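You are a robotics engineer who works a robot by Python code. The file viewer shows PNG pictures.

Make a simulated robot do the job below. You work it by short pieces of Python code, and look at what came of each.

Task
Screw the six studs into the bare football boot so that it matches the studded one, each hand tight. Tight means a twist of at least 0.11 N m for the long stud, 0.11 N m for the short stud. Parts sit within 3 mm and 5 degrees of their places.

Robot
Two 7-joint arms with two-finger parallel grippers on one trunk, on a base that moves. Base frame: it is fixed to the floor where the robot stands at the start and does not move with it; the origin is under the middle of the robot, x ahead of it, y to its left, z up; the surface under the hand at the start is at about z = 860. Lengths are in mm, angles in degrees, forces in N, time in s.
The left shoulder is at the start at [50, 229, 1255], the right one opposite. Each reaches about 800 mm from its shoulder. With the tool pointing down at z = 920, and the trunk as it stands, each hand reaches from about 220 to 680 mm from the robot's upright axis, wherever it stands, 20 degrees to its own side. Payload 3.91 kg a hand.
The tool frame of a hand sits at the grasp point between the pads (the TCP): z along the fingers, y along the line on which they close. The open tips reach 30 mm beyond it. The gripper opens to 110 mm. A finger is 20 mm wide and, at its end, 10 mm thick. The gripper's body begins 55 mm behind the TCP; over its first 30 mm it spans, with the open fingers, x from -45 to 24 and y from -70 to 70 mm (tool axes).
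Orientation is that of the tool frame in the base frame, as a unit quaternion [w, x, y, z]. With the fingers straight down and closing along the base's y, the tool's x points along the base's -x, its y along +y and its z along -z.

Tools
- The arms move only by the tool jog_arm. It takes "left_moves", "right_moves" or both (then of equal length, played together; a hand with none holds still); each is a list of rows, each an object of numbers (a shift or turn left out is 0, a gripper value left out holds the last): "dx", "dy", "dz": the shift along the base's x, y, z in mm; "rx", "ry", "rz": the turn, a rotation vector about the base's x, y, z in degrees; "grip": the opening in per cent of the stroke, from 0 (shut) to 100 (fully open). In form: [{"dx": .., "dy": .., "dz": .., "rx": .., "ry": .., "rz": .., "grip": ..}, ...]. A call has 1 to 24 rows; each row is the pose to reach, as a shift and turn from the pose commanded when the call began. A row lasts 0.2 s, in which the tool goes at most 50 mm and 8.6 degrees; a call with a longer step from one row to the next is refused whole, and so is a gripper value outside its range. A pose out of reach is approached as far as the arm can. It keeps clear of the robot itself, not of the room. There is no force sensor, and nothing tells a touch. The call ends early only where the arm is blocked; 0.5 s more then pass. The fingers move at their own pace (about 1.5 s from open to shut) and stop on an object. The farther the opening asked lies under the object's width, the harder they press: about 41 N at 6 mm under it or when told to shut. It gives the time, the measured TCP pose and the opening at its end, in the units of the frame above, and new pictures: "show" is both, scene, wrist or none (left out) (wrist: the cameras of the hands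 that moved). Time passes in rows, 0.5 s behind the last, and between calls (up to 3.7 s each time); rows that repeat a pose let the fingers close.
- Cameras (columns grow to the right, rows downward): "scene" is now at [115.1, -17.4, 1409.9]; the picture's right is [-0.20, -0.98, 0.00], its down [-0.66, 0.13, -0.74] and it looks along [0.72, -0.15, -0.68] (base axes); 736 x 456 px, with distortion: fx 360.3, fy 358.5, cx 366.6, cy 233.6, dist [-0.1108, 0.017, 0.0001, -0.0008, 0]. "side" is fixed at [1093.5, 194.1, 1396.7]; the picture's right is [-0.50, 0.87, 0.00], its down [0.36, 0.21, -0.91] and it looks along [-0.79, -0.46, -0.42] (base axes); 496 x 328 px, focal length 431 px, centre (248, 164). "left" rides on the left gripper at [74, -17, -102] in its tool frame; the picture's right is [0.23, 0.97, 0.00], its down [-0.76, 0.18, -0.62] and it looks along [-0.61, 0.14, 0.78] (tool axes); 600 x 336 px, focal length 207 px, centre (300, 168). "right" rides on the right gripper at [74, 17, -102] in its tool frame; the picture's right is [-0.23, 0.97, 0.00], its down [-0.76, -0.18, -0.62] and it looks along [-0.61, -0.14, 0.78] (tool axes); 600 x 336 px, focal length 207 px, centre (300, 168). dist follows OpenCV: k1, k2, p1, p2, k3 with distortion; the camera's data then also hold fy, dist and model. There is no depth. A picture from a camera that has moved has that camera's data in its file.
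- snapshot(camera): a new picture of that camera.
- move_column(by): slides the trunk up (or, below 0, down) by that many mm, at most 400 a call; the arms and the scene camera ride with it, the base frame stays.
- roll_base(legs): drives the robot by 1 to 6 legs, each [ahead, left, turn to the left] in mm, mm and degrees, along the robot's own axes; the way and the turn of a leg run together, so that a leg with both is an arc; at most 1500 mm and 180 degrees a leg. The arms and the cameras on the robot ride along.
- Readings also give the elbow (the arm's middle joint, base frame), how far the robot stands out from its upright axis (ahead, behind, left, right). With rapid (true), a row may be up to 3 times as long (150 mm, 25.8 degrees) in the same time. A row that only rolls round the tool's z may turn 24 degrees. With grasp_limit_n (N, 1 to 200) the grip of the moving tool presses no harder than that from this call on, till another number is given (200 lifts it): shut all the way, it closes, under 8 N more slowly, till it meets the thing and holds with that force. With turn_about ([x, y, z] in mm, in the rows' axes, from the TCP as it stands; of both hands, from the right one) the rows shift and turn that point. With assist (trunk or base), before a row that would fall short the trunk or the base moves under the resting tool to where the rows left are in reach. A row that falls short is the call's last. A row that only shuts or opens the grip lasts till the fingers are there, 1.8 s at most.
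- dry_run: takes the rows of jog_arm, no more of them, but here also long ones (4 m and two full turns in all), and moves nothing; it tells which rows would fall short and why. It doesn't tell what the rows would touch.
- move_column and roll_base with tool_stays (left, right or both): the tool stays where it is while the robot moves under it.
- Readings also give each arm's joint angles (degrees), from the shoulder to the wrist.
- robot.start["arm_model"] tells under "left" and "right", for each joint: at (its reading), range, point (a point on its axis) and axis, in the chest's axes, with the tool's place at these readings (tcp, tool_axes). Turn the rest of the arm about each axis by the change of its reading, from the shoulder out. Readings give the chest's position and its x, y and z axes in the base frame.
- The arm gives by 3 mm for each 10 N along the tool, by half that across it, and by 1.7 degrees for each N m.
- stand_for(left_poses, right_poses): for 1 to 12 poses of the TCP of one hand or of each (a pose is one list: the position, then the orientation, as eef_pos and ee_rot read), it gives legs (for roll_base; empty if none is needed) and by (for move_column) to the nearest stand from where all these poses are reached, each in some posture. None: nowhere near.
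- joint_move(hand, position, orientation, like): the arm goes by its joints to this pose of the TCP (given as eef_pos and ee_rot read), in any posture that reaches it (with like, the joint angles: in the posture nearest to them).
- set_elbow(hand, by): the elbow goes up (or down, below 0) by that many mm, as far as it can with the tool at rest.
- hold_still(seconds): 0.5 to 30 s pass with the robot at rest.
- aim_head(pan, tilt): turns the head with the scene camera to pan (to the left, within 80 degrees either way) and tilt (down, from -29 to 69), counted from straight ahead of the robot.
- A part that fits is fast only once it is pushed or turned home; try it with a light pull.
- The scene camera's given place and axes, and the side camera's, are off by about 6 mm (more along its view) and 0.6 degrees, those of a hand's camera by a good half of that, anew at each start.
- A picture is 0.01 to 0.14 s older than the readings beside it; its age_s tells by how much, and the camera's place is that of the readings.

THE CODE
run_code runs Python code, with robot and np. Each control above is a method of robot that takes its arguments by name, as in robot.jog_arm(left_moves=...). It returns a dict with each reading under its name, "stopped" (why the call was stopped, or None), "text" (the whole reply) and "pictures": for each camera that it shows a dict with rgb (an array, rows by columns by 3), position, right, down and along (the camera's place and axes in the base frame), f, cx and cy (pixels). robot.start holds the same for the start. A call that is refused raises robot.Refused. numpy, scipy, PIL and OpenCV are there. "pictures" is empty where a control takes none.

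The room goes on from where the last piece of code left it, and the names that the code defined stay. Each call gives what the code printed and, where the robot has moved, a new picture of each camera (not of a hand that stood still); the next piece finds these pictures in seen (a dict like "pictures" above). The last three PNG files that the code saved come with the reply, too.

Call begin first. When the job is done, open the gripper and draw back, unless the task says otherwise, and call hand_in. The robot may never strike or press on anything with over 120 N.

Request:
begin()

```text
The code runs in /workdir/runs/start0.
time_s: 0.0
left_eef_pos: [417.0, -0.8, 1220.7]
left_ee_rot: [0.0, 0.001, 1.0, -0.001]
left_gripper_width: 109.4
left_joint angles: [110.8, 14.0, -87.2, 89.8, -69.6, 97.6, -102.2]
left_elbow: [339.1, 284.5, 1366.5]
right_eef_pos: [361.9, -376.3, 1270.0]
right_ee_rot: [0.0, 0.0, 1.0, 0.001]
right_gripper_width: 110.2
right_joint angles: [-4.3, 123.8, 19.7, 105.6, 126.3, -93.0, 23.9]
right_elbow: [80.0, -482.7, 1430.5]
trunk travel left (down, up): [-475.0, 28.0]
robot x, y, heading: [-1.3, -4.1, -0.1]
stands out: [461.0, 295.0, 340.0, 555.0]
chest position: [0.3, -0.1, 1255.3]
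chest axes: [[1.0, 0.0, 0.0], [0.0, 1.0, 0.0], [0.0, 0.0, 1.0]]
head pan, tilt: [-11.5, 42.5]
at 0 s; pictures: scene, right, left, side
```

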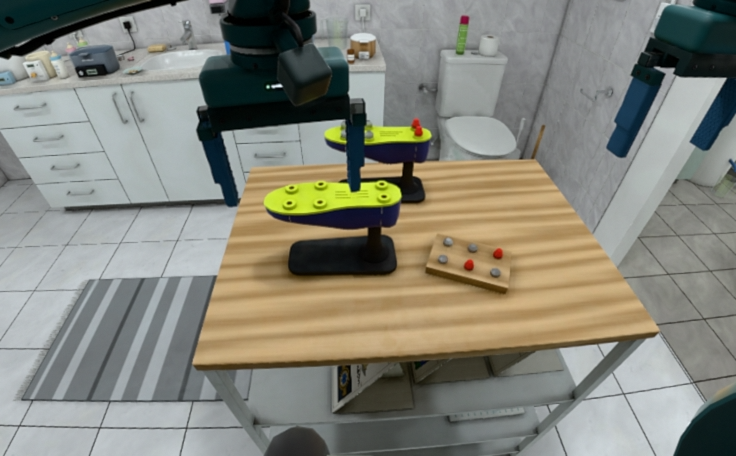

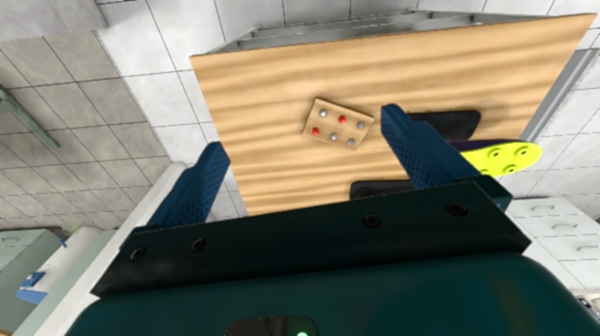

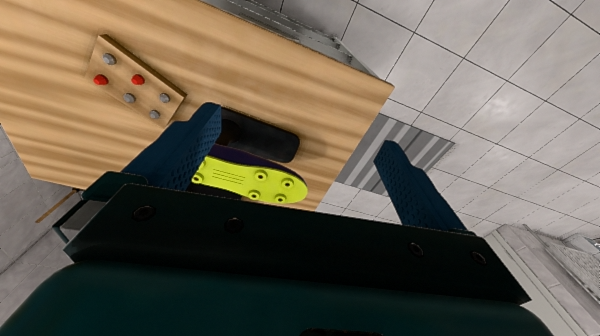

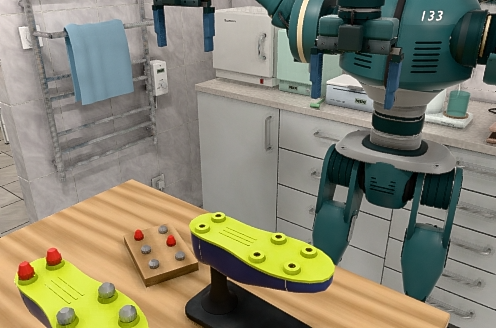

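```python
import json, cv2
from PIL import Image
print(robot.start.keys())
for k,v in robot.start.items():
    if k not in ('pictures','text'): print(k, v)
for k,p in robot.start['pictures'].items():
    print(k,{a:(b if a!='rgb' else b.shape) for a,b in p.items()})
def save(img,name,box=None,s=3):
    if box is not None:
        x0,y0,x1,y1=box; img=img[y0:y1,x0:x1]
    Image.fromarray(cv2.resize(np.ascontiguousarray(img),None,fx=s,fy=s,interpolation=cv2.INTER_CUBIC)).save(name)
P0=robot.start['pictures']
save(P0['scene']['rgb'],'a.png',(250,100,540,310),4)
save(P0['side']['rgb'],'b.png',(0,180,360,328),4)
print([m for m in dir(robot) if not m.startswith('_')])
```

```text
dict_keys(['stopped', 'text', 'time_s', 'left_eef_pos', 'left_ee_rot', 'left_gripper_width', 'left_joint angles', 'left_elbow', 'right_eef_pos', 'right_ee_rot', 'right_gripper_width', 'right_joint angles', 'right_elbow', 'trunk travel left (down, up)', 'robot x, y, heading', 'stands out', 'chest position', 'chest axes', 'head pan, tilt', 'pictures', 'arm_model'])
stopped None
time_s 0.0
left_eef_pos [417.0, -0.8, 1220.7]
left_ee_rot [0.0, 0.001, 1.0, -0.001]
left_gripper_width 109.4
left_joint angles [110.8, 14.0, -87.2, 89.8, -69.6, 97.6, -102.2]
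left_elbow [339.1, 284.5, 1366.5]
right_eef_pos [361.9, -376.3, 1270.0]
right_ee_rot [0.0, 0.0, 1.0, 0.001]
right_gripper_width 110.2
right_joint angles [-4.3, 123.8, 19.7, 105.6, 126.3, -93.0, 23.9]
right_elbow [80.0, -482.7, 1430.5]
trunk travel left (down, up) [-475.0, 28.0]
robot x, y, heading [-1.3, -4.1, -0.1]
stands out [461.0, 295.0, 340.0, 555.0]
chest position [0.3, -0.1, 1255.3]
chest axes [[1.0, 0.0, 0.0], [0.0, 1.0, 0.0], [0.0, 0.0, 1.0]]
head pan, tilt [-11.5, 42.5]
arm_model {'left': {'at': [110.84, 13.96, -87.2, 89.85, -69.63, 97.6, -102.23], 'range': [[-66.0, 170.0], [-23.0, 147.0], [-147.0, 147.0], [2.0, 144.0], [-164.0, 164.0], [-115.0, 115.0], [-172.0, 172.0]], 'point': [[50.0, 164.6, 0.0], [50.0, 229.0, 0.0], [134.4, 251.4, 32.1], [335.3, 284.4, 109.7], [373.6, 196.3, 129.3], [416.5, -1.3, 156.3], [416.5, -1.3, 101.3]], 'axis': [[0.0, -1.0, 0.0], [-0.3557, 0.0, 0.9346], [-0.907, -0.2412, -0.3452], [0.3663, -0.0475, -0.9293], [-0.2102, 0.9687, -0.1323], [0.9773, 0.212, -0.0002], [0.0002, 0.0, 1.0]], 'slides': [False, False, False, False, False, False, False], 'tcp': [416.5, -1.3, -33.7], 'tool_axes': [[-1.0, -0.0003, 0.0002], [-0.0003, 1.0, 0.0], [-0.0002, 0.0, -1.0]]}, 'right': {'at': [-4.28, 123.83, 19.7, 105.63, 126.26, -92.95, 23.9], 'range': [[-66.0, 170.0], [-23.0, 147.0], [-147.0, 147.0], [2.0, 144.0], [-164.0, 164.0], [-115.0, 115.0], [-172.0, 172.0]], 'point': [[50.0, -164.6, 0.0], [50.0, -229.0, 0.0], [53.9, -306.3, 51.6], [82.1, -482.8, 176.3], [175.7, -458.9, 193.1], [362.0, -376.4, 203.6], [362.0, -376.4, 148.6]], 'axis': [[0.0, -1.0, 0.0], [-0.9972, 0.0, 0.0745], [0.0415, -0.8307, 0.5552], [-0.2778, 0.5242, 0.805], [0.9131, 0.4045, 0.0517], [0.405, -0.9143, 0.0003], [0.0003, -0.0002, -1.0]], 'slides': [False, False, False, False, False,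 False, False], 'tcp': [362.0, -376.4, 13.6], 'tool_axes': [[-1.0, 0.0002, -0.0003], [0.0002, 1.0, -0.0002], [0.0003, -0.0002, -1.0]]}}
scene {'position': array([ 115.1,  -17.4, 1409.9]), 'right': array([-0.1993, -0.9799,  0.    ]), 'down': array([-0.6624,  0.1347, -0.7369]), 'along': array([ 0.7221, -0.1468, -0.676 ]), 'f': 360.3, 'cx': 366.6, 'cy': 233.6, 'fy': 358.5, 'dist': array([-1.108e-01,  1.700e-02,  1.000e-04, -8.000e-04,  0.000e+00]), 'model': 'radial', 'age_s': 0.043, 'rgb': (456, 736, 3)}
right {'position': array([ 288.1, -359.4, 1369.4]), 'right': array([ 2.268e-01,  9.739e-01, -9.000e-04]), 'down': array([ 0.7613, -0.1767,  0.6239]), 'along': array([ 0.6075, -0.1422, -0.7815]), 'f': 207.2, 'cx': 300.0, 'cy': 168.0, 'age_s': 0.043, 'rgb': (336, 600, 3)}
left {'position': array([ 342.6,  -18.7, 1323.2]), 'right': array([-0.2284,  0.9736, -0.0013]), 'down': array([0.7611, 0.1793, 0.6234]), 'along': array([ 0.6071,  0.1413, -0.7819]), 'f': 207.2, 'cx': 300.0, 'cy': 168.0, 'age_s': 0.053, 'rgb': (336, 600, 3)}
side {'position': array([1093.5,  194.1, 1396.7]), 'right': array([-0.5006,  0.8657,  0.    ]), 'down': array([ 0.3603,  0.2084, -0.9093]), 'along': array([-0.7871, -0.4552, -0.4162]), 'f': 430.9, 'cx': 248.0, 'cy': 164.0, 'age_s': 0.067, 'rgb': (328, 496, 3)}
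['Refused', 'start']
at 0 s; pictures: a.png, b.png
```

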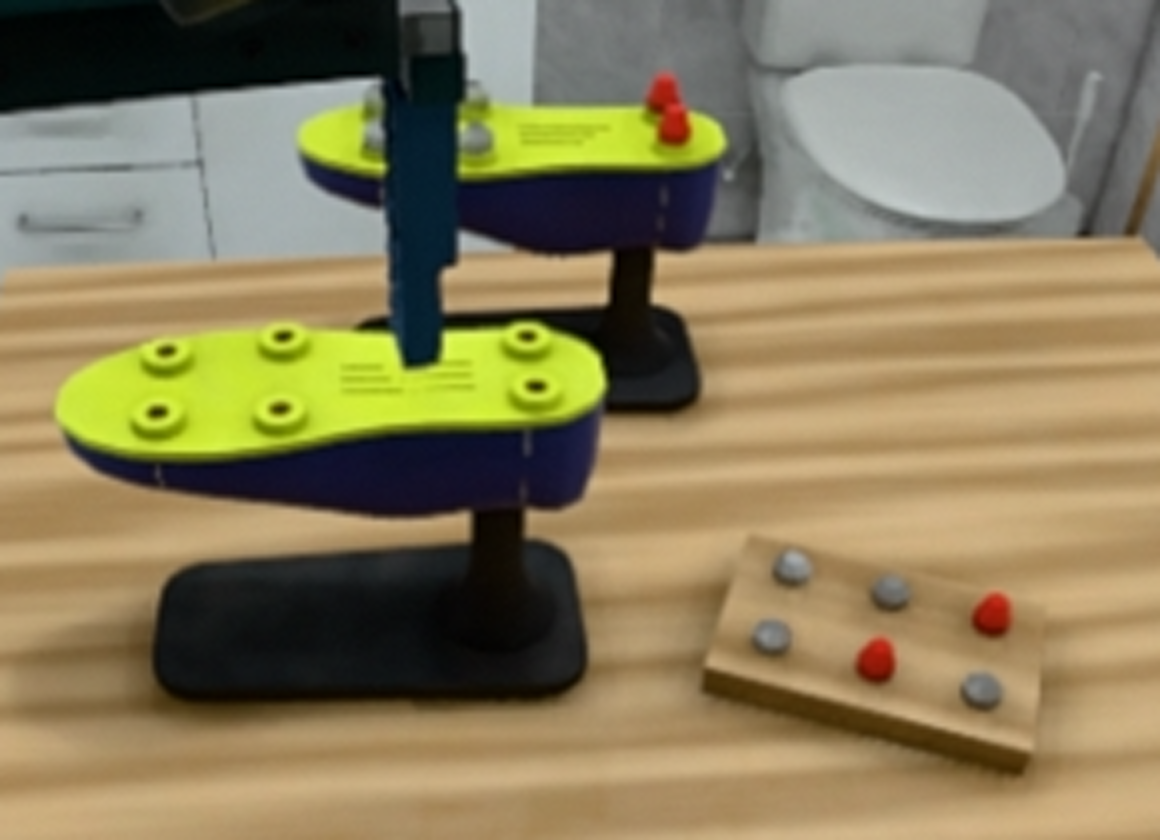

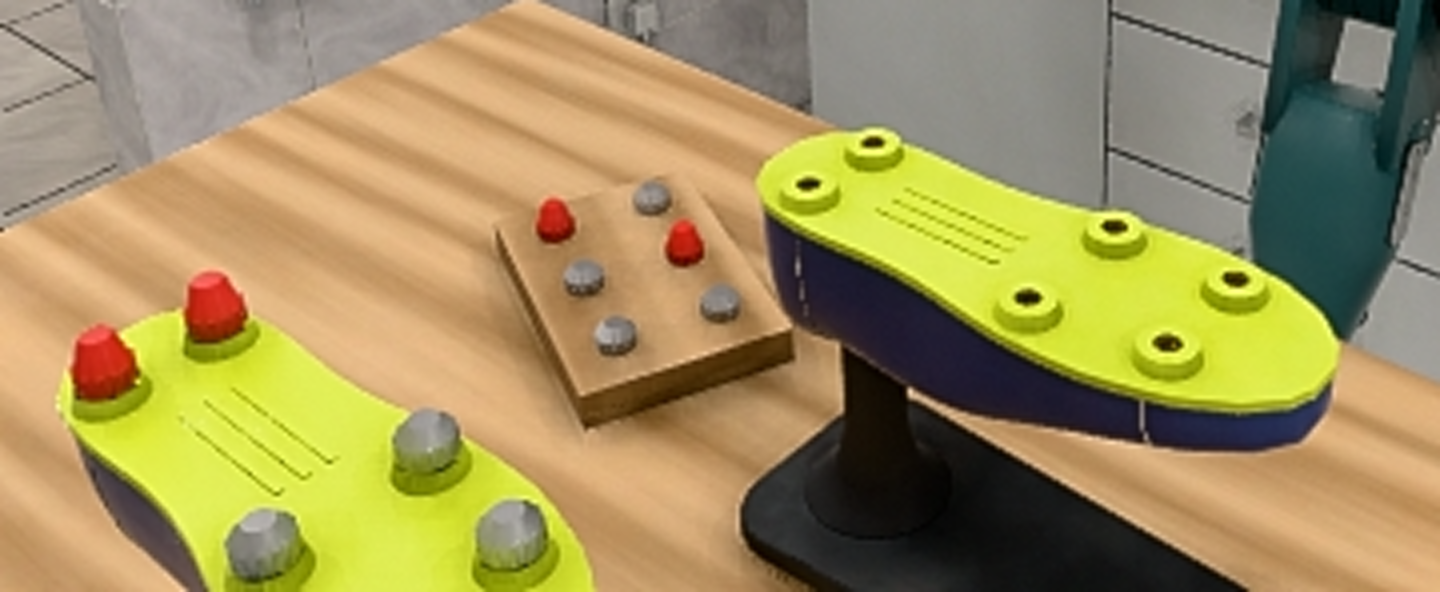

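```python
from scipy.spatial.transform import Rotation as Rot
np.set_printoptions(precision=2,suppress=True,linewidth=150)
def ray(p,u,v):
    fy=p.get('fy',p['f'])
    if 'dist' in p:
        K=np.array([[p['f'],0,p['cx']],[0,fy,p['cy']],[0,0,1.]])
        x,y=cv2.undistortPoints(np.array([[[u,v]]],float),K,np.array(p['dist']))[0,0]
    else:
        x,y=(u-p['cx'])/p['f'],(v-p['cy'])/fy
    d=x*np.array(p['right'])+y*np.array(p['down'])+np.array(p['along'])
    return np.array(p['position'],float),d/np.linalg.norm(d)
def proj(p,X):
    d=np.array(X,float)-p['position']
    x,y,z=d@p['right'],d@p['down'],d@p['along']
    x/=z;y/=z
    if 'dist' in p:
        k1,k2,p1,p2,k3=p['dist'];r2=x*x+y*y;k=1+k1*r2+k2*r2*r2
        x,y=x*k+2*p1*x*y+p2*(r2+2*x*x),y*k+p1*(r2+2*y*y)+2*p2*x*y
    return np.array([p['cx']+p['f']*x,p['cy']+p.get('fy',p['f'])*y])
def tri(rays):
    A=np.zeros((3,3));b=np.zeros(3)
    for o,d in rays:
        M=np.eye(3)-np.outer(d,d);A+=M;b+=M@o
    X=np.linalg.solve(A,b)
    return X,[np.linalg.norm(np.cross(X-o,d)) for o,d in rays]
def onz(p,u,v,z):
    o,d=ray(p,u,v);return o+d*(z-o[2])/d[2]
sc=lambda u,v:(250+(u+.5)/4,100+(v+.5)/4)
sd=lambda u,v:((u+.5)/4,180+(v+.5)/4)
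pairs={'toeN':((157,412),(1236,279)),'midN':((280,408),(1114,227)),'heelN':((536,386),(874,143)),
'toeF':((167,351),(1167,344)),'midF':((284,337),(1028,298)),'heelF':((527,336),(808,184)),
'g1':((771,636),(720,302)),'r1':((876,660),(685,245)),'g2':((981,690),(652,198)),
'g3':((792,567),(615,335)),'g4':((891,591),(584,277)),'r2':((993,614),(555,220)),
'mredN':((674,122),(215,305)),'mredF':((663,92),(103,358))}
R0={}
for k,(a,b) in pairs.items():
    X,e=tri([ray(P0['scene'],*sc(*a)),ray(P0['side'],*sd(*b))]);R0[k]=X;print(k,X,np.round(e,1))
```

```text
toeN [ 617.14   16.34 1034.83] [1.5 1.5]
midN [ 609.19  -35.47 1034.58] [1.6 1.6]
heelN [ 602.76 -146.05 1033.93] [2. 2.]
toeF [ 661.97   10.23 1034.63] [1.7 1.7]
midF [ 662.25  -42.61 1034.19] [1.9 1.9]
heelF [ 640.7  -151.17 1033.99] [1.8 1.8]
g1 [ 566.57 -263.56  888.61] [1.1 1.1]
r1 [ 538.97 -307.86  890.01] [1.5 1.5]
g2 [ 511.61 -352.42  887.83] [1.1 1.1]
g3 [ 611.22 -291.33  888.58] [1.8 1.8]
g4 [ 583.67 -335.57  888.56] [1.8 1.8]
r2 [ 555.74 -379.99  890.56] [1.4 1.4]
mredN [ 812.01 -274.35 1043.53] [3.6 3.6]
mredF [ 849.21 -280.08 1044.15] [3.1 3.1]
at 0 s; pictures: none, as the robot has not moved
```

```python
for uv in [(194,365),(660,333),(536,160),(250,168)]:
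    print(onz(P0['scene'],*uv,860))
qd=[0,0,1,0]
poses=[[*R0[k][:2],1065]+qd for k in ['toeN','midN','heelN','toeF','midF','heelF']]+[[*R0[k][:2],912]+qd for k in ['g1','g2','g3','r2']]+[[662,10,1130]+qd]
r=robot.stand_for(right_poses=poses);print(r['text'])
for tgt in [[662,10,1065],[611,-291,912],[662,10,1130]]:
    d=np.array(tgt)-robot.start['right_eef_pos']
    r=robot.dry_run(right_moves=[dict(dx=d[0],dy=d[1],dz=d[2])]);print(r['text'])
```

```text
[441.68 208.56 860.  ]
[ 325.   -616.51  860.  ]
[ 924.93 -705.7   860.  ]
[1043.95  135.59  860.  ]
legs: [[75.0, 0.0, 0.0], [0.0, 0.0, 30.0]]
by: 0.0
right hand would fall short: row 1 (row 1: joint 1, 2 at its end (1 is at the shoulder); short by 253.0 mm and 0.0 degrees; no clear posture reaches the last pose from here; it does with the base 100.0 mm ahead and 0.0 to the left; with assist the robot looks for a place from which the rows are in reach)
right hand would fall short: row 1 (row 1: joint 1, 2 at its end (1 is at the shoulder); short by 113.0 mm and 0.0 degrees; another posture of the arm reaches the last pose; with assist the robot looks for a place from which the rows are in reach)
right hand would fall short: row 1 (row 1: joint 1, 2 at its end (1 is at the shoulder); short by 244.0 mm and 0.0 degrees; no clear posture reaches the last pose from here; it does with the base 100.0 mm ahead and 0.0 to the left; with assist the robot looks for a place from which the rows are in reach)
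at 0 s; pictures: scene, side
```

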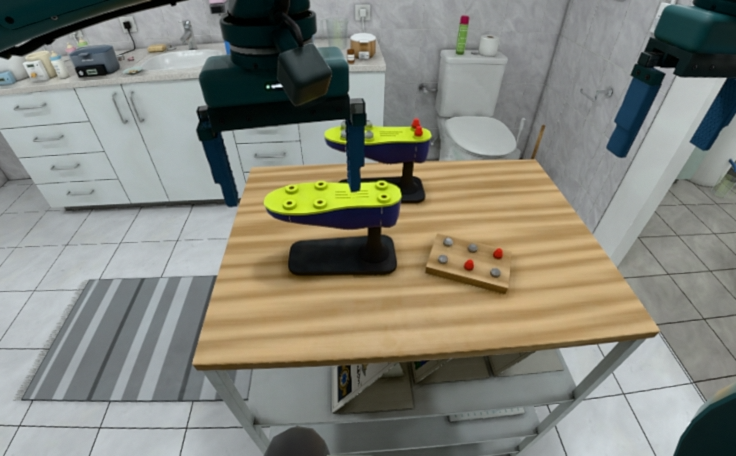

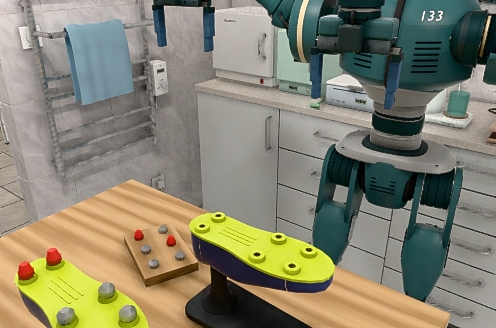

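```python
r=robot.aim_head(pan=0,tilt=69);print(r['text'])
Pd=r['pictures']['scene']
save(Pd['rgb'],'a.png',None,2)
```

```text
time_s: 1.3
left_eef_pos: [417.0, -0.9, 1220.6]
left_ee_rot: [0.0, 0.001, 1.0, -0.001]
left_gripper_width: 109.4
left_joint angles: [110.8, 14.0, -87.2, 89.8, -69.6, 97.6, -102.2]
left_elbow: [339.1, 284.5, 1366.5]
right_eef_pos: [361.9, -376.3, 1270.0]
right_ee_rot: [0.0, 0.0, 1.0, 0.001]
right_gripper_width: 110.2
right_joint angles: [-4.3, 123.8, 19.7, 105.6, 126.3, -92.9, 23.9]
right_elbow: [80.0, -482.7, 1430.5]
trunk travel left (down, up): [-475.0, 28.0]
robot x, y, heading: [-1.3, -4.1, -0.1]
stands out: [461.0, 295.0, 340.0, 555.0]
chest position: [0.3, -0.1, 1255.3]
chest axes: [[1.0, 0.0, 0.0], [0.0, 1.0, 0.0], [0.0, 0.0, 1.0]]
head pan, tilt: [-0.1, 68.7]
at 1 s; pictures: scene, side, a.png
```

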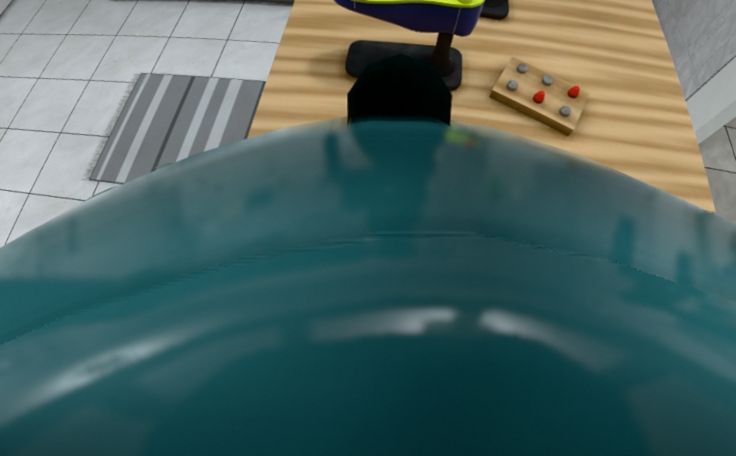

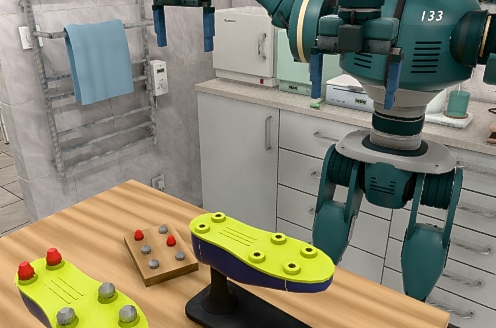

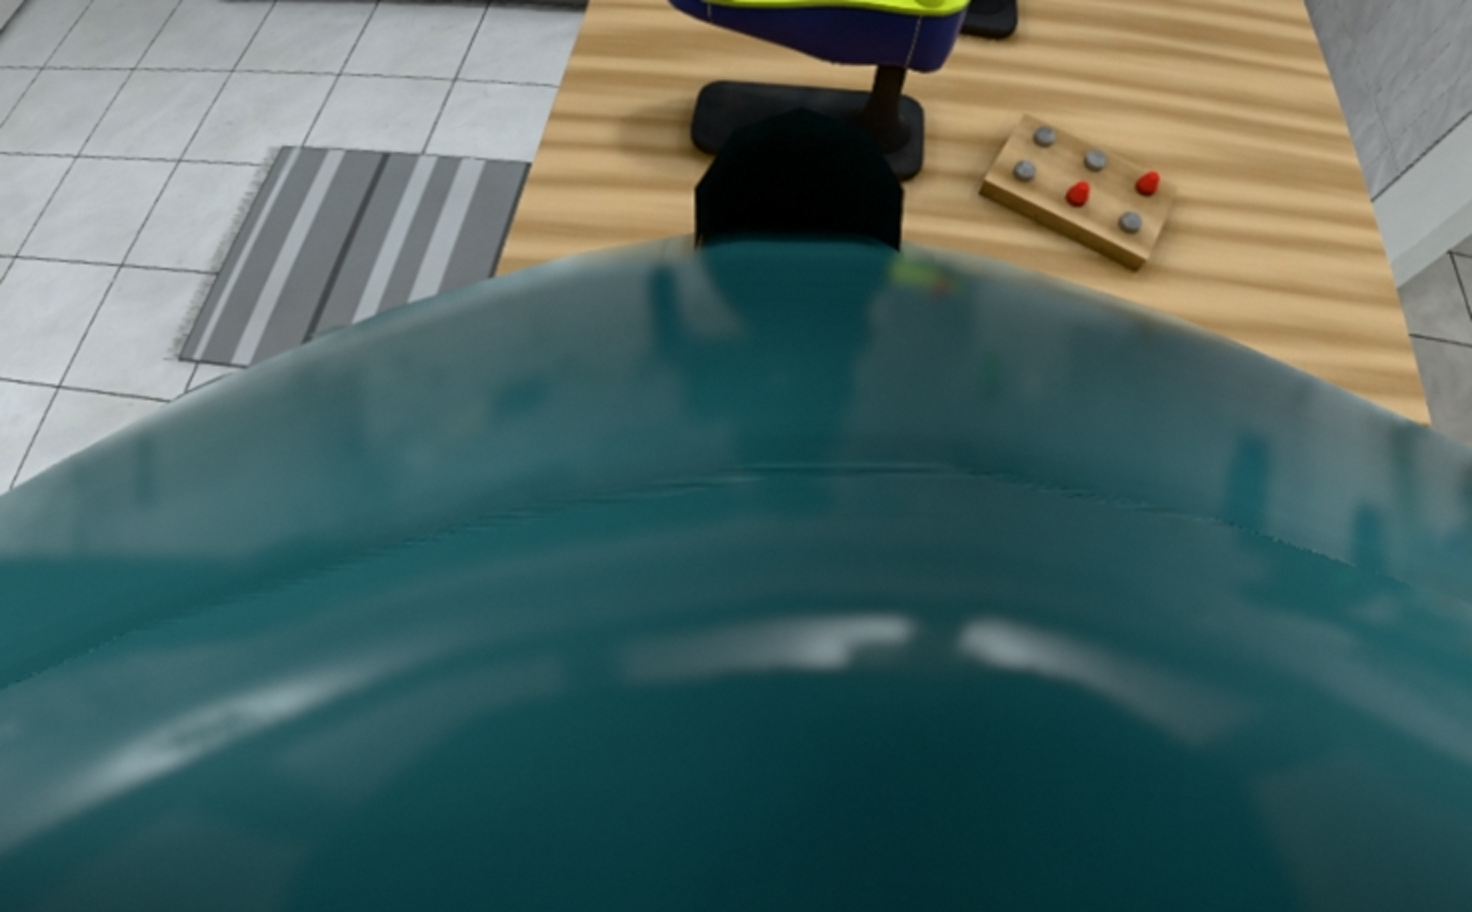

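```python
AM=robot.start['arm_model']
def fk(hand,q,full=False):
    m=AM[hand];Rr=np.eye(3);t=np.zeros(3);pts=[]
    for i in range(7):
        a=np.array(m['axis'][i]);a=a/np.linalg.norm(a);p=np.array(m['point'][i])
        pts.append(Rr@p+t)
        Ri=Rot.from_rotvec(a*np.radians(q[i]-m['at'][i])).as_matrix()
        t=t+Rr@(p-Ri@p);Rr=Rr@Ri
    X=Rr@np.array(m['tcp'])+t;T=Rr@np.array(m['tool_axes']).T
    return (X,T,pts) if full else (X,T)
ST={'r':robot.start}
def upd(r):
    ST['r']=r;return r
def brief(r,hands=('right',)):
    s=f"t={r['time_s']} stopped={r['stopped']}"
    for h in hands: s+=f" | {h} {r[h+'_eef_pos']} {r[h+'_ee_rot']} w={r[h+'_gripper_width']} q={r[h+'_joint angles']}"
    print(s)
upd(robot.aim_head(pan=-11.5,tilt=42))
rows=[dict(rz=a) for a in np.linspace(0,100,6)[1:]]
print(robot.dry_run(right_moves=rows)['text'])
r=upd(robot.jog_arm(right_moves=rows,show='wrist'));brief(r)
save(r['pictures']['right']['rgb'],'a.png',None,2)
```

```text
every row is in reach
t=4.0 stopped=None | right [361.7, -376.4, 1269.7] [0.0, 0.766, -0.642, -0.002] w=110.2 q=[-13.1, 115.3, 34.9, 105.6, 119.9, -101.2, -70.9]
at 4 s; pictures: scene, right, side, a.png
```

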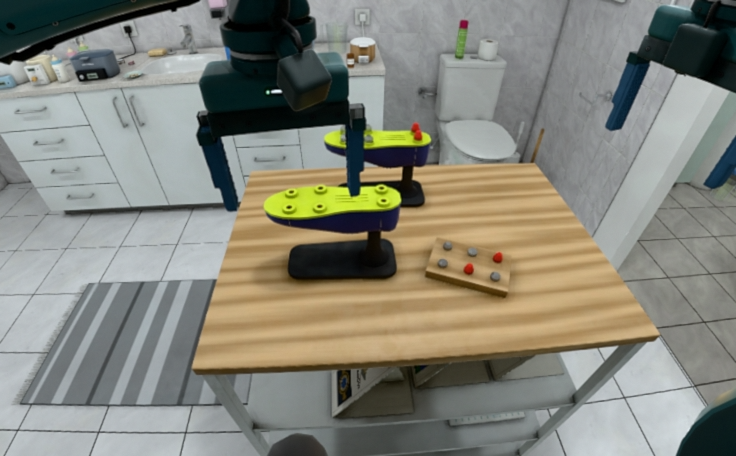

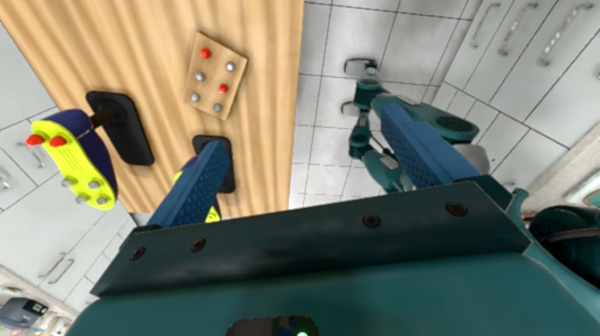

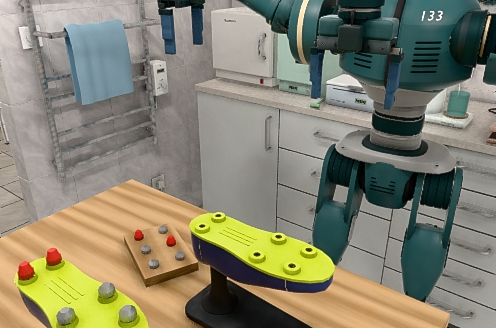

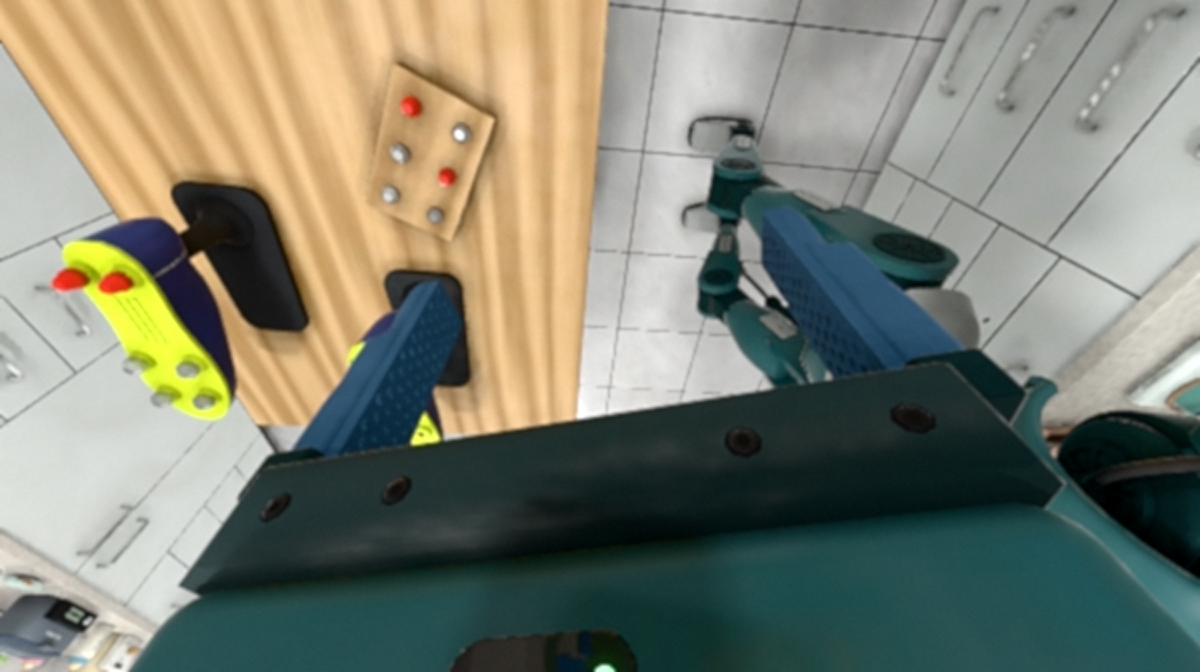

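```python
p=r['pictures']['right']
print('feet',onz(p,688/2,130/2,20),onz(p,682/2,215/2,20),'edge',onz(p,600/2,100/2,860),onz(p,578/2,410/2,860))
print('knee',tri([ray(p,745/2,205/2),ray(P0['side'],425,290)]))
print(fk('right',r['right_joint angles']))
from scipy.optimize import least_squares
def ik(hand,X,T,q0,w=0.02):
    lo,hi=np.array(AM[hand]['range']).T
    def f(q):
        x,t=fk(hand,q)
        return np.r_[x-X,200*Rot.from_matrix(t@T.T).as_rotvec(),w*(q-q0)]
    s=least_squares(f,np.clip(q0,lo+1,hi-1),bounds=(lo,hi))
    return s.x,np.linalg.norm(s.fun[:6])
Tdown=np.diag([-1.,1,-1])
def Tz(a): return Rot.from_euler('z',a,degrees=True).as_matrix()@Tdown
chest=np.array([140,30,1255.])
rng=np.random.default_rng(0)
for tgt in [[662,10,1066],[603,-146,1066],[560,-320,914]]:
    print(tgt)
    for q0 in [[90,30,60,80,30,-90,0],[60,60,40,80,90,-90,0],[90,30,-60,80,-60,90,0],[20,110,20,80,110,-90,0],[100,15,87,80,70,90,0]]:
        q,e=ik('right',np.array(tgt)-chest,Tz(0),np.array(q0,float));print('  ',q.round(0),round(e,1),(fk('right',q,True)[2][3]+chest).round(0))
```

```text
feet [ 108.1  -145.34   20.  ] [107.6 118.4  20. ] edge [ 361.63 -371.92  860.  ] [428.79 125.15 860.  ]
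knee (array([-21.74,  44.22, 446.1 ]), [np.float64(123.83364230296237), np.float64(123.83364230296228)])
(array([ 361.73, -376.42,   13.39]), array([[ 0.18, -0.98, -0.  ],
       [-0.98, -0.18,  0.  ],
       [-0.  ,  0.  , -1.  ]]))
[662, 10, 1066]
   [  66.    3.  -50.   72.   52. -115.   52.] 0.0 [ 479. -198. 1140.]
   [  66.    3.  -50.   72.   52. -115.   52.] 0.0 [ 479. -199. 1140.]
   [  89.   12.  -89.   72.  -91.   91. -119.] 0.0 [ 498. -242. 1252.]
   [-66. 147.  62. 103. 106. -54.  63.] 103.4 [ 440. -353. 1356.]
   [102. -23. 147.  32.  49.  90. 172.] 99.3 [ 476.  -88. 1301.]
[603, -146, 1066]
   [  61.   34.  -50.  102.   69. -115.   54.] 0.0 [ 428. -359. 1136.]
   [  61.   34.  -50.  102.   69. -115.   54.] 0.0 [ 428. -359. 1136.]
   [  85.   42.  -84.  102.  -93.   94. -121.] 0.0 [ 432. -393. 1237.]
   [-59. 147.  48. 102. 113. -64.  54.] 0.0 [ 427. -355. 1381.]
   [125. -23. 147.  88.  55.  69. 141.] 69.7 [ 438.  -88. 1406.]
[560, -320, 914]
   [  15.   27.   -0.  101.   29. -115.    6.] 0.0 [ 281. -339.  993.]
   [  19.   45.  -18.  101.   49. -103.   21.] 0.0 [ 280. -414. 1049.]
   [  69.   66.  -92.  101. -103.   71. -143.] 0.0 [ 323. -475. 1204.]
   [ 25.  54. -31. 101.  58. -95.  27.] 0.0 [ 286. -443. 1088.]
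   [ 98. -23. 129. 101.  89.  53. 105.] 0.0 [ 480.  -92. 1283.]
at 4 s; pictures: none, as the robot has not moved
```

```python
def quat(T):
    x,y,z,w=Rot.from_matrix(T).as_quat();return [float(w),float(x),float(y),float(z)]
def Tof(r,h='right'):
    w,x,y,z=r[h+'_ee_rot'];return Rot.from_quat([x,y,z,w]).as_matrix()
rows=[dict(dx=-60*s,dy=300*s,dz=10*s) for s in np.linspace(0,1,11)[1:]]
print(robot.dry_run(left_moves=rows)['text'])
r=upd(robot.jog_arm(left_moves=rows));brief(r,('left',))
q,e=ik('right',np.array([420,-280,1220])-np.array([0,0,1255]),Tz(0),np.array([80,50,-80,105,90,-90,50.]));print(q,e)
r=upd(robot.joint_move(hand='right',position=[420,-280,1220],orientation=quat(Tz(0)),like=[float(a) for a in q]));brief(r)
```

```text
every row is in reach
t=6.6 stopped=None | left [355.3, 297.4, 1232.2] [0.0, 0.001, 1.0, -0.001] w=109.4 q=[112.0, 68.0, -82.2, 116.4, -68.9, 111.0, -127.0]
[  98.42   57.25  -71.7   104.7   101.62 -113.17   50.58] 0.0031981284691080243
t=10.8 stopped=None | right [419.9, -280.0, 1220.5] [0.001, -0.001, 1.0, 0.0] w=110.2 q=[99.3, 57.6, -73.4, 105.0, 101.7, -112.1, 50.3]
at 11 s; pictures: scene, right, left, side
```

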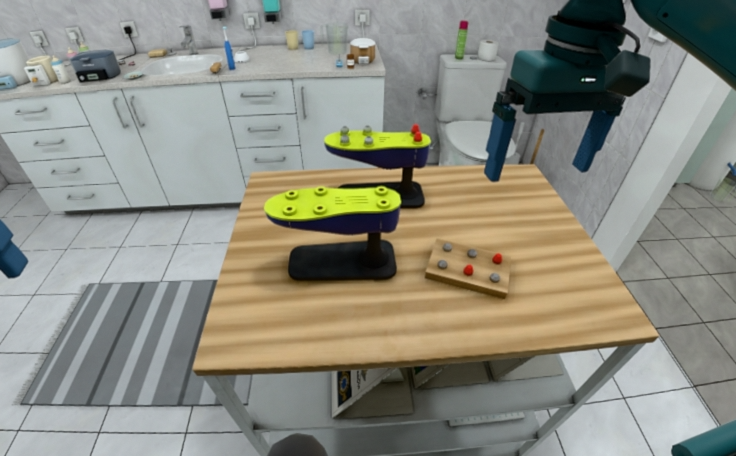

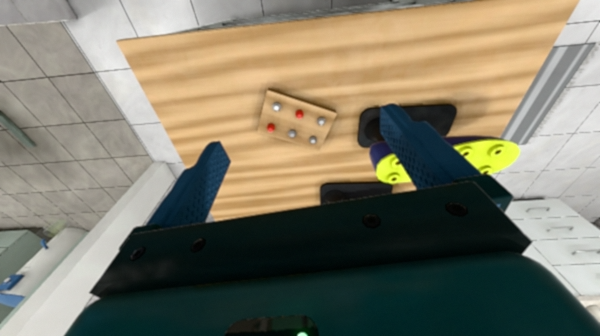

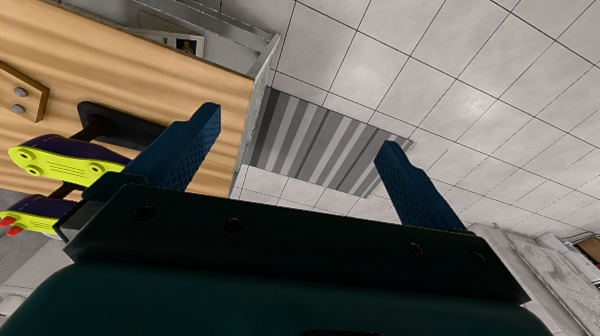

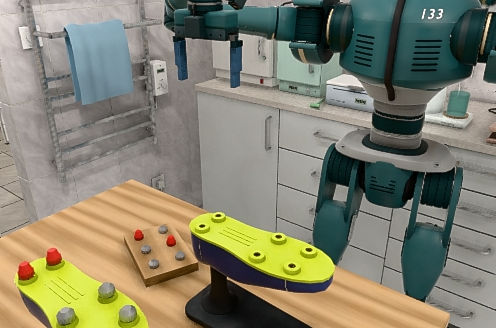

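```python
Pscene1=seen['scene']
r=upd(robot.roll_base(legs=[[160,10,0]]));print(r['text'])
r=upd(robot.aim_head(pan=-18,tilt=45))
save(r['pictures']['scene']['rgb'],'a.png',(150,60,600,360),3)
```

```text
time_s: 16.5
left_eef_pos: [471.5, 307.3, 1232.2]
left_ee_rot: [0.0, -0.001, 1.0, 0.0]
left_gripper_width: 109.4
left_joint angles: [112.6, 68.3, -83.4, 116.8, -69.1, 110.3, -127.2]
left_elbow: [286.8, 518.5, 1310.1]
right_eef_pos: [536.7, -270.8, 1220.3]
right_ee_rot: [0.001, -0.004, 1.0, 0.0]
right_gripper_width: 110.2
right_joint angles: [99.3, 57.6, -73.3, 105.1, 101.8, -112.1, 50.3]
right_elbow: [346.9, -470.7, 1291.7]
trunk travel left (down, up): [-478.0, 25.0]
robot x, y, heading: [117.1, 5.2, 0.3]
stands out: [467.0, 295.0, 574.0, 549.0]
chest position: [117.3, 7.2, 1258.4]
chest axes: [[1.0, 0.003, 0.0], [-0.003, 1.0, 0.0], [0.0, 0.0, 1.0]]
head pan, tilt: [-11.5, 42.0]
stopped in leg 1: the robot was blocked (the scanner: something stands in the base's way); the commanded pose is now the measured one
at 18 s; pictures: scene, right, left, side, a.png
```

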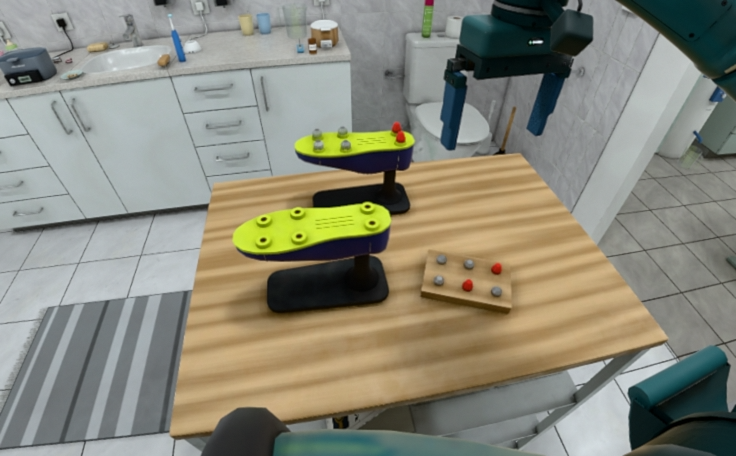

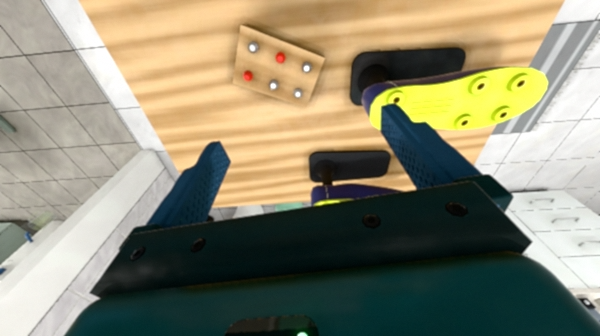

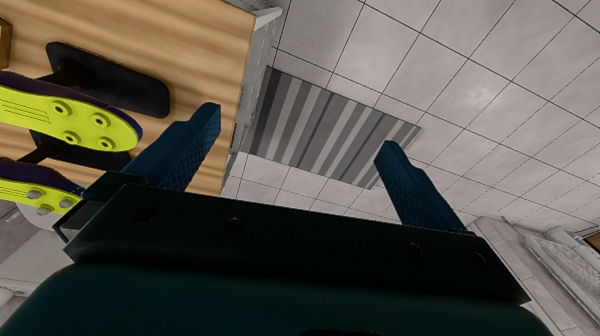

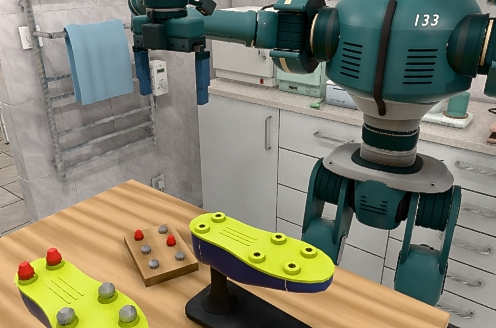

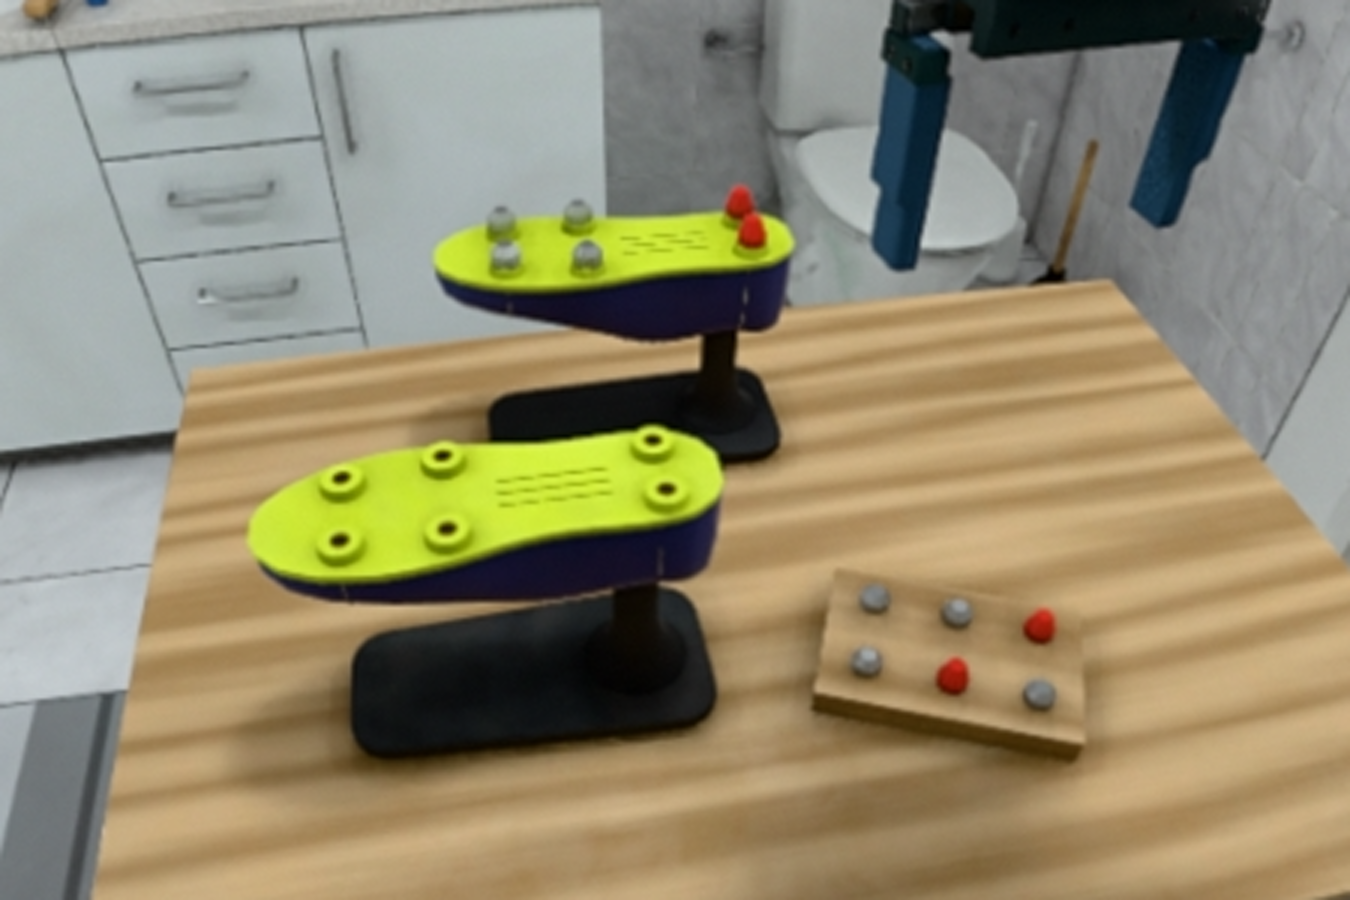

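```python
CMD={h:[np.array(ST['r'][h+'_eef_pos'],float),Tof(ST['r'],h)] for h in('left','right')}
def yaw_of(T):
    M=T@Tdown.T;return np.degrees(np.arctan2(M[1,0]-M[0,1],M[0,0]+M[1,1]))
def tilt_of(T): return np.degrees(np.array([T[0,2],T[1,2]]))
def mkrows(h,way,step=30,astep=8,grip=None,hold=0):
    p0,T0=CMD[h];rows=[];p,T=p0,T0
    for (p1,T1) in way:
        p1=np.array(p1,float);rv=Rot.from_matrix(T1@T.T).as_rotvec()
        n=max(1,int(np.ceil(max(np.linalg.norm(p1-p)/step,np.degrees(np.linalg.norm(rv))/astep)-1e-6)))
        for i in range(1,n+1):
            pi=p+(p1-p)*i/n;Ti=Rot.from_rotvec(rv*i/n).as_matrix()@T
            rows.append((pi,Ti))
        p,T=p1,T1
    rows+= [rows[-1]]*hold
    return rows
def play(h,poses,grip=None,show=None,**kw):
    r=None
    for k in range(0,len(poses),24):
        ch=poses[k:k+24];p0,T0=CMD[h];rows=[]
        for pi,Ti in ch:
            d=pi-p0;rv=np.degrees(Rot.from_matrix(Ti@T0.T).as_rotvec())
            row=dict(dx=float(d[0]),dy=float(d[1]),dz=float(d[2]),rx=float(rv[0]),ry=float(rv[1]),rz=float(rv[2]))
            if grip is not None: row['grip']=float(grip)
            rows.append(row)
        a={h+'_moves':rows};a.update(kw)
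        if show and k+24>=len(poses): a['show']=show
        r=upd(robot.jog_arm(**a))
        if r['stopped']:
            print('STOPPED',r['stopped']);print(r['text'][-400:])
            CMD[h]=[np.array(r[h+'_eef_pos'],float),Tof(r,h)]
            raise RuntimeError('stopped')
        CMD[h]=[ch[-1][0].copy(),ch[-1][1].copy()]
    return r
def go(p=None,T=None,h='right',step=30,astep=8,grip=None,show=None,hold=0,**kw):
    p=CMD[h][0] if p is None else p;T=CMD[h][1] if T is None else T
    return play(h,mkrows(h,[(p,T)],step,astep,hold=hold),grip,show,**kw)
def st(r=None,h='right'):
    r=r or ST['r'];T=Tof(r,h);p=np.array(r[h+'_eef_pos'])
    print(f"t={r['time_s']} pos {p} err {p-CMD[h][0]} yaw {yaw_of(T):.2f} (cmd {yaw_of(CMD[h][1]):.2f}) tilt {tilt_of(T)} w={r[h+'_gripper_width']} q={r[h+'_joint angles']} chest={r['chest position']}")
r=go([600,-70,1160],Tz(0),show='wrist');st()
r=go([630,-70,1110],Tz(0),show='wrist');st()
save(r['pictures']['right']['rgb'],'a.png',None,2)
```

```text
t=19.8 pos [ 599.8  -72.2 1161.2] err [-0.2 -2.2  1.2] yaw -0.34 (cmd -0.00) tilt [-0.11 -0.11] w=110.2 q=[98.5, 24.2, -85.5, 87.9, 97.5, -98.4, 64.9] chest=[116.9, 7.9, 1259.8]
t=20.8 pos [ 630.4  -70.1 1110.3] err [ 0.4 -0.1  0.3] yaw -0.34 (cmd 0.00) tilt [-0.11 -0.11] w=110.2 q=[94.9, 21.9, -89.3, 81.2, 94.1, -93.4, 59.8] chest=[116.5, 8.1, 1256.6]
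at 21 s; pictures: scene, right, side, a.png
```

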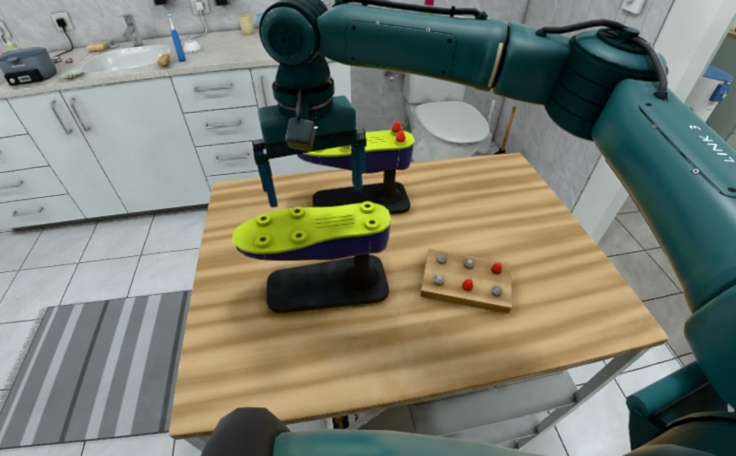

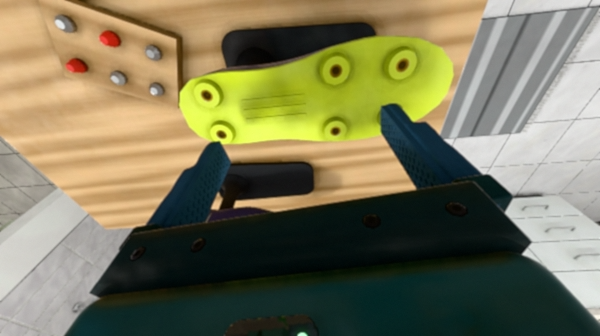

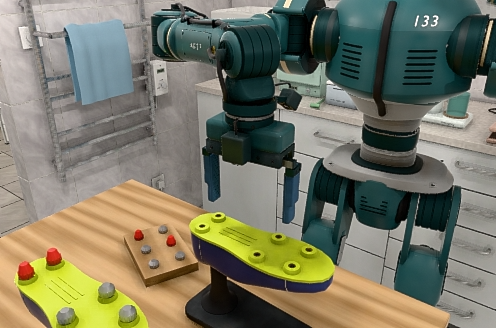

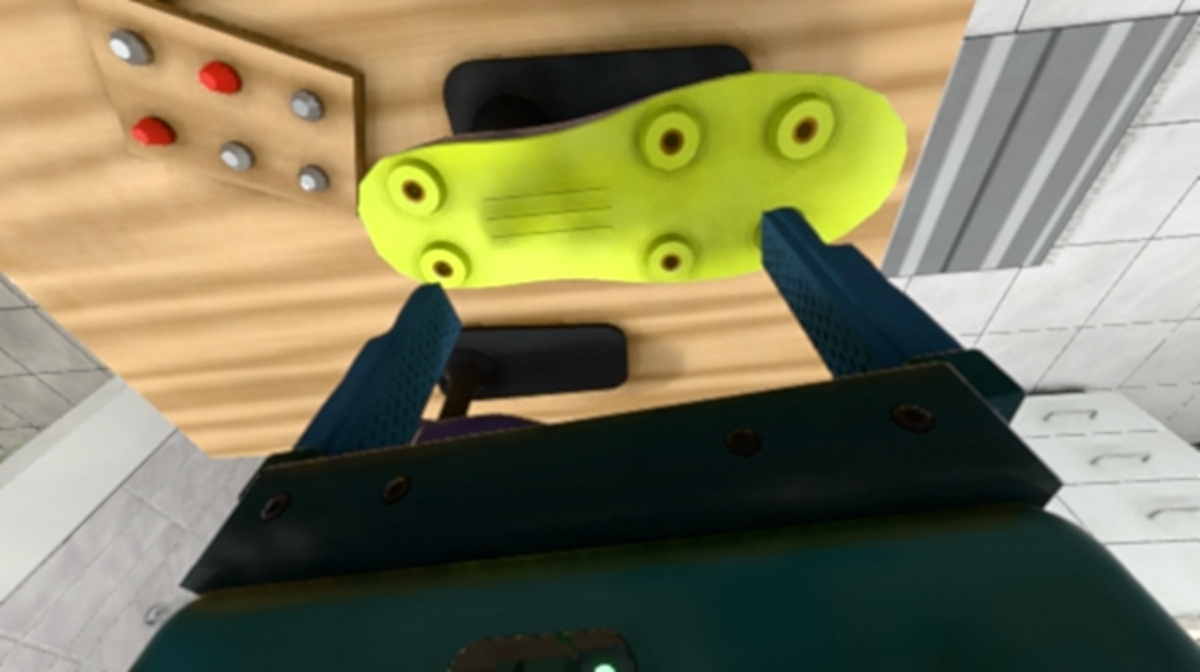

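```python
def roll_to(yaw,h='right',astep=22,show=None,p=None,tilt=None,**kw):
    # pure roll about tool z, tracking unwrapped yaw
    y0=YAW[h];n=max(1,int(np.ceil(abs(yaw-y0)/astep-1e-6)))
    p0,T0=CMD[h];p1=p0 if p is None else np.array(p,float)
    poses=[(p0+(p1-p0)*i/n, T0@Rot.from_euler('z',-(yaw-y0)*i/n,degrees=True).as_matrix()) for i in range(1,n+1)]
    r=None
    for k in range(0,n,7):
        r=play(h,poses[k:k+7],show=show if k+7>=n else None,**kw)
    YAW[h]=yaw
    return r
YAW={'right':0.,'left':0.}
VIEWS=[]
def view(h='right',wait=0.5):
    r=upd(robot.hold_still(seconds=wait))
    s=robot.snapshot(camera=h)
    v=dict(p=s['pictures'][h],pos=np.array(r[h+'_eef_pos']),T=Tof(r,h),cmd=[CMD[h][0].copy(),CMD[h][1].copy()],r=r,w=r[h+'_gripper_width'])
    return v
s=robot.snapshot(camera='right');print(s.keys(),s['text'])
for yaw,pos in [(0,[635,-15,1085]),(0,[625,-150,1085]),(-50,[630,-90,1095]),(-100,[630,-60,1100])]:
    go(pos);roll_to(yaw);VIEWS.append(view());st()
def sheet(imgs,name,cols=2,s=1):
    imgs=[cv2.resize(np.ascontiguousarray(i),None,fx=s,fy=s,interpolation=cv2.INTER_CUBIC) for i in imgs]
    while len(imgs)%cols: imgs.append(np.zeros_like(imgs[0]))
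    Image.fromarray(np.vstack([np.hstack(imgs[i:i+cols]) for i in range(0,len(imgs),cols)])).save(name)
sheet([v['p']['rgb'] for v in VIEWS],'a.png')
```

```text
dict_keys(['stopped', 'text', 'taken', 'pictures']) taken
t=22.6 pos [ 634.   -15.5 1085.3] err [-1.  -0.5  0.3] yaw -0.34 (cmd 0.00) tilt [-0.   -0.11] w=110.2 q=[92.2, 12.7, -89.8, 74.1, 91.8, -91.4, 61.8] chest=[116.7, 8.1, 1256.6]
t=25.0 pos [ 627.3 -149.6 1085.7] err [2.3 0.4 0.7] yaw -0.34 (cmd 0.00) tilt [-0.   -0.11] w=110.2 q=[90.6, 34.6, -89.0, 88.5, 90.4, -91.5, 54.2] chest=[115.9, 6.9, 1265.2]
t=27.6 pos [ 630.   -90.  1093.9] err [ 0.   0.  -1.1] yaw -50.05 (cmd -50.00) tilt [-0.1  -0.21] w=110.2 q=[90.7, 25.2, -87.6, 83.5, 90.4, -93.0, 108.5] chest=[116.7, 7.1, 1266.8]
t=29.9 pos [ 630.7  -61.  1099.6] err [ 0.7 -1.  -0.4] yaw -99.82 (cmd -100.00) tilt [-0.09 -0.07] w=110.2 q=[91.4, 20.6, -87.9, 80.7, 91.0, -92.8, 160.3] chest=[116.7, 7.1, 1267.2]
at 30 s; pictures: scene, right, side, a.png
```

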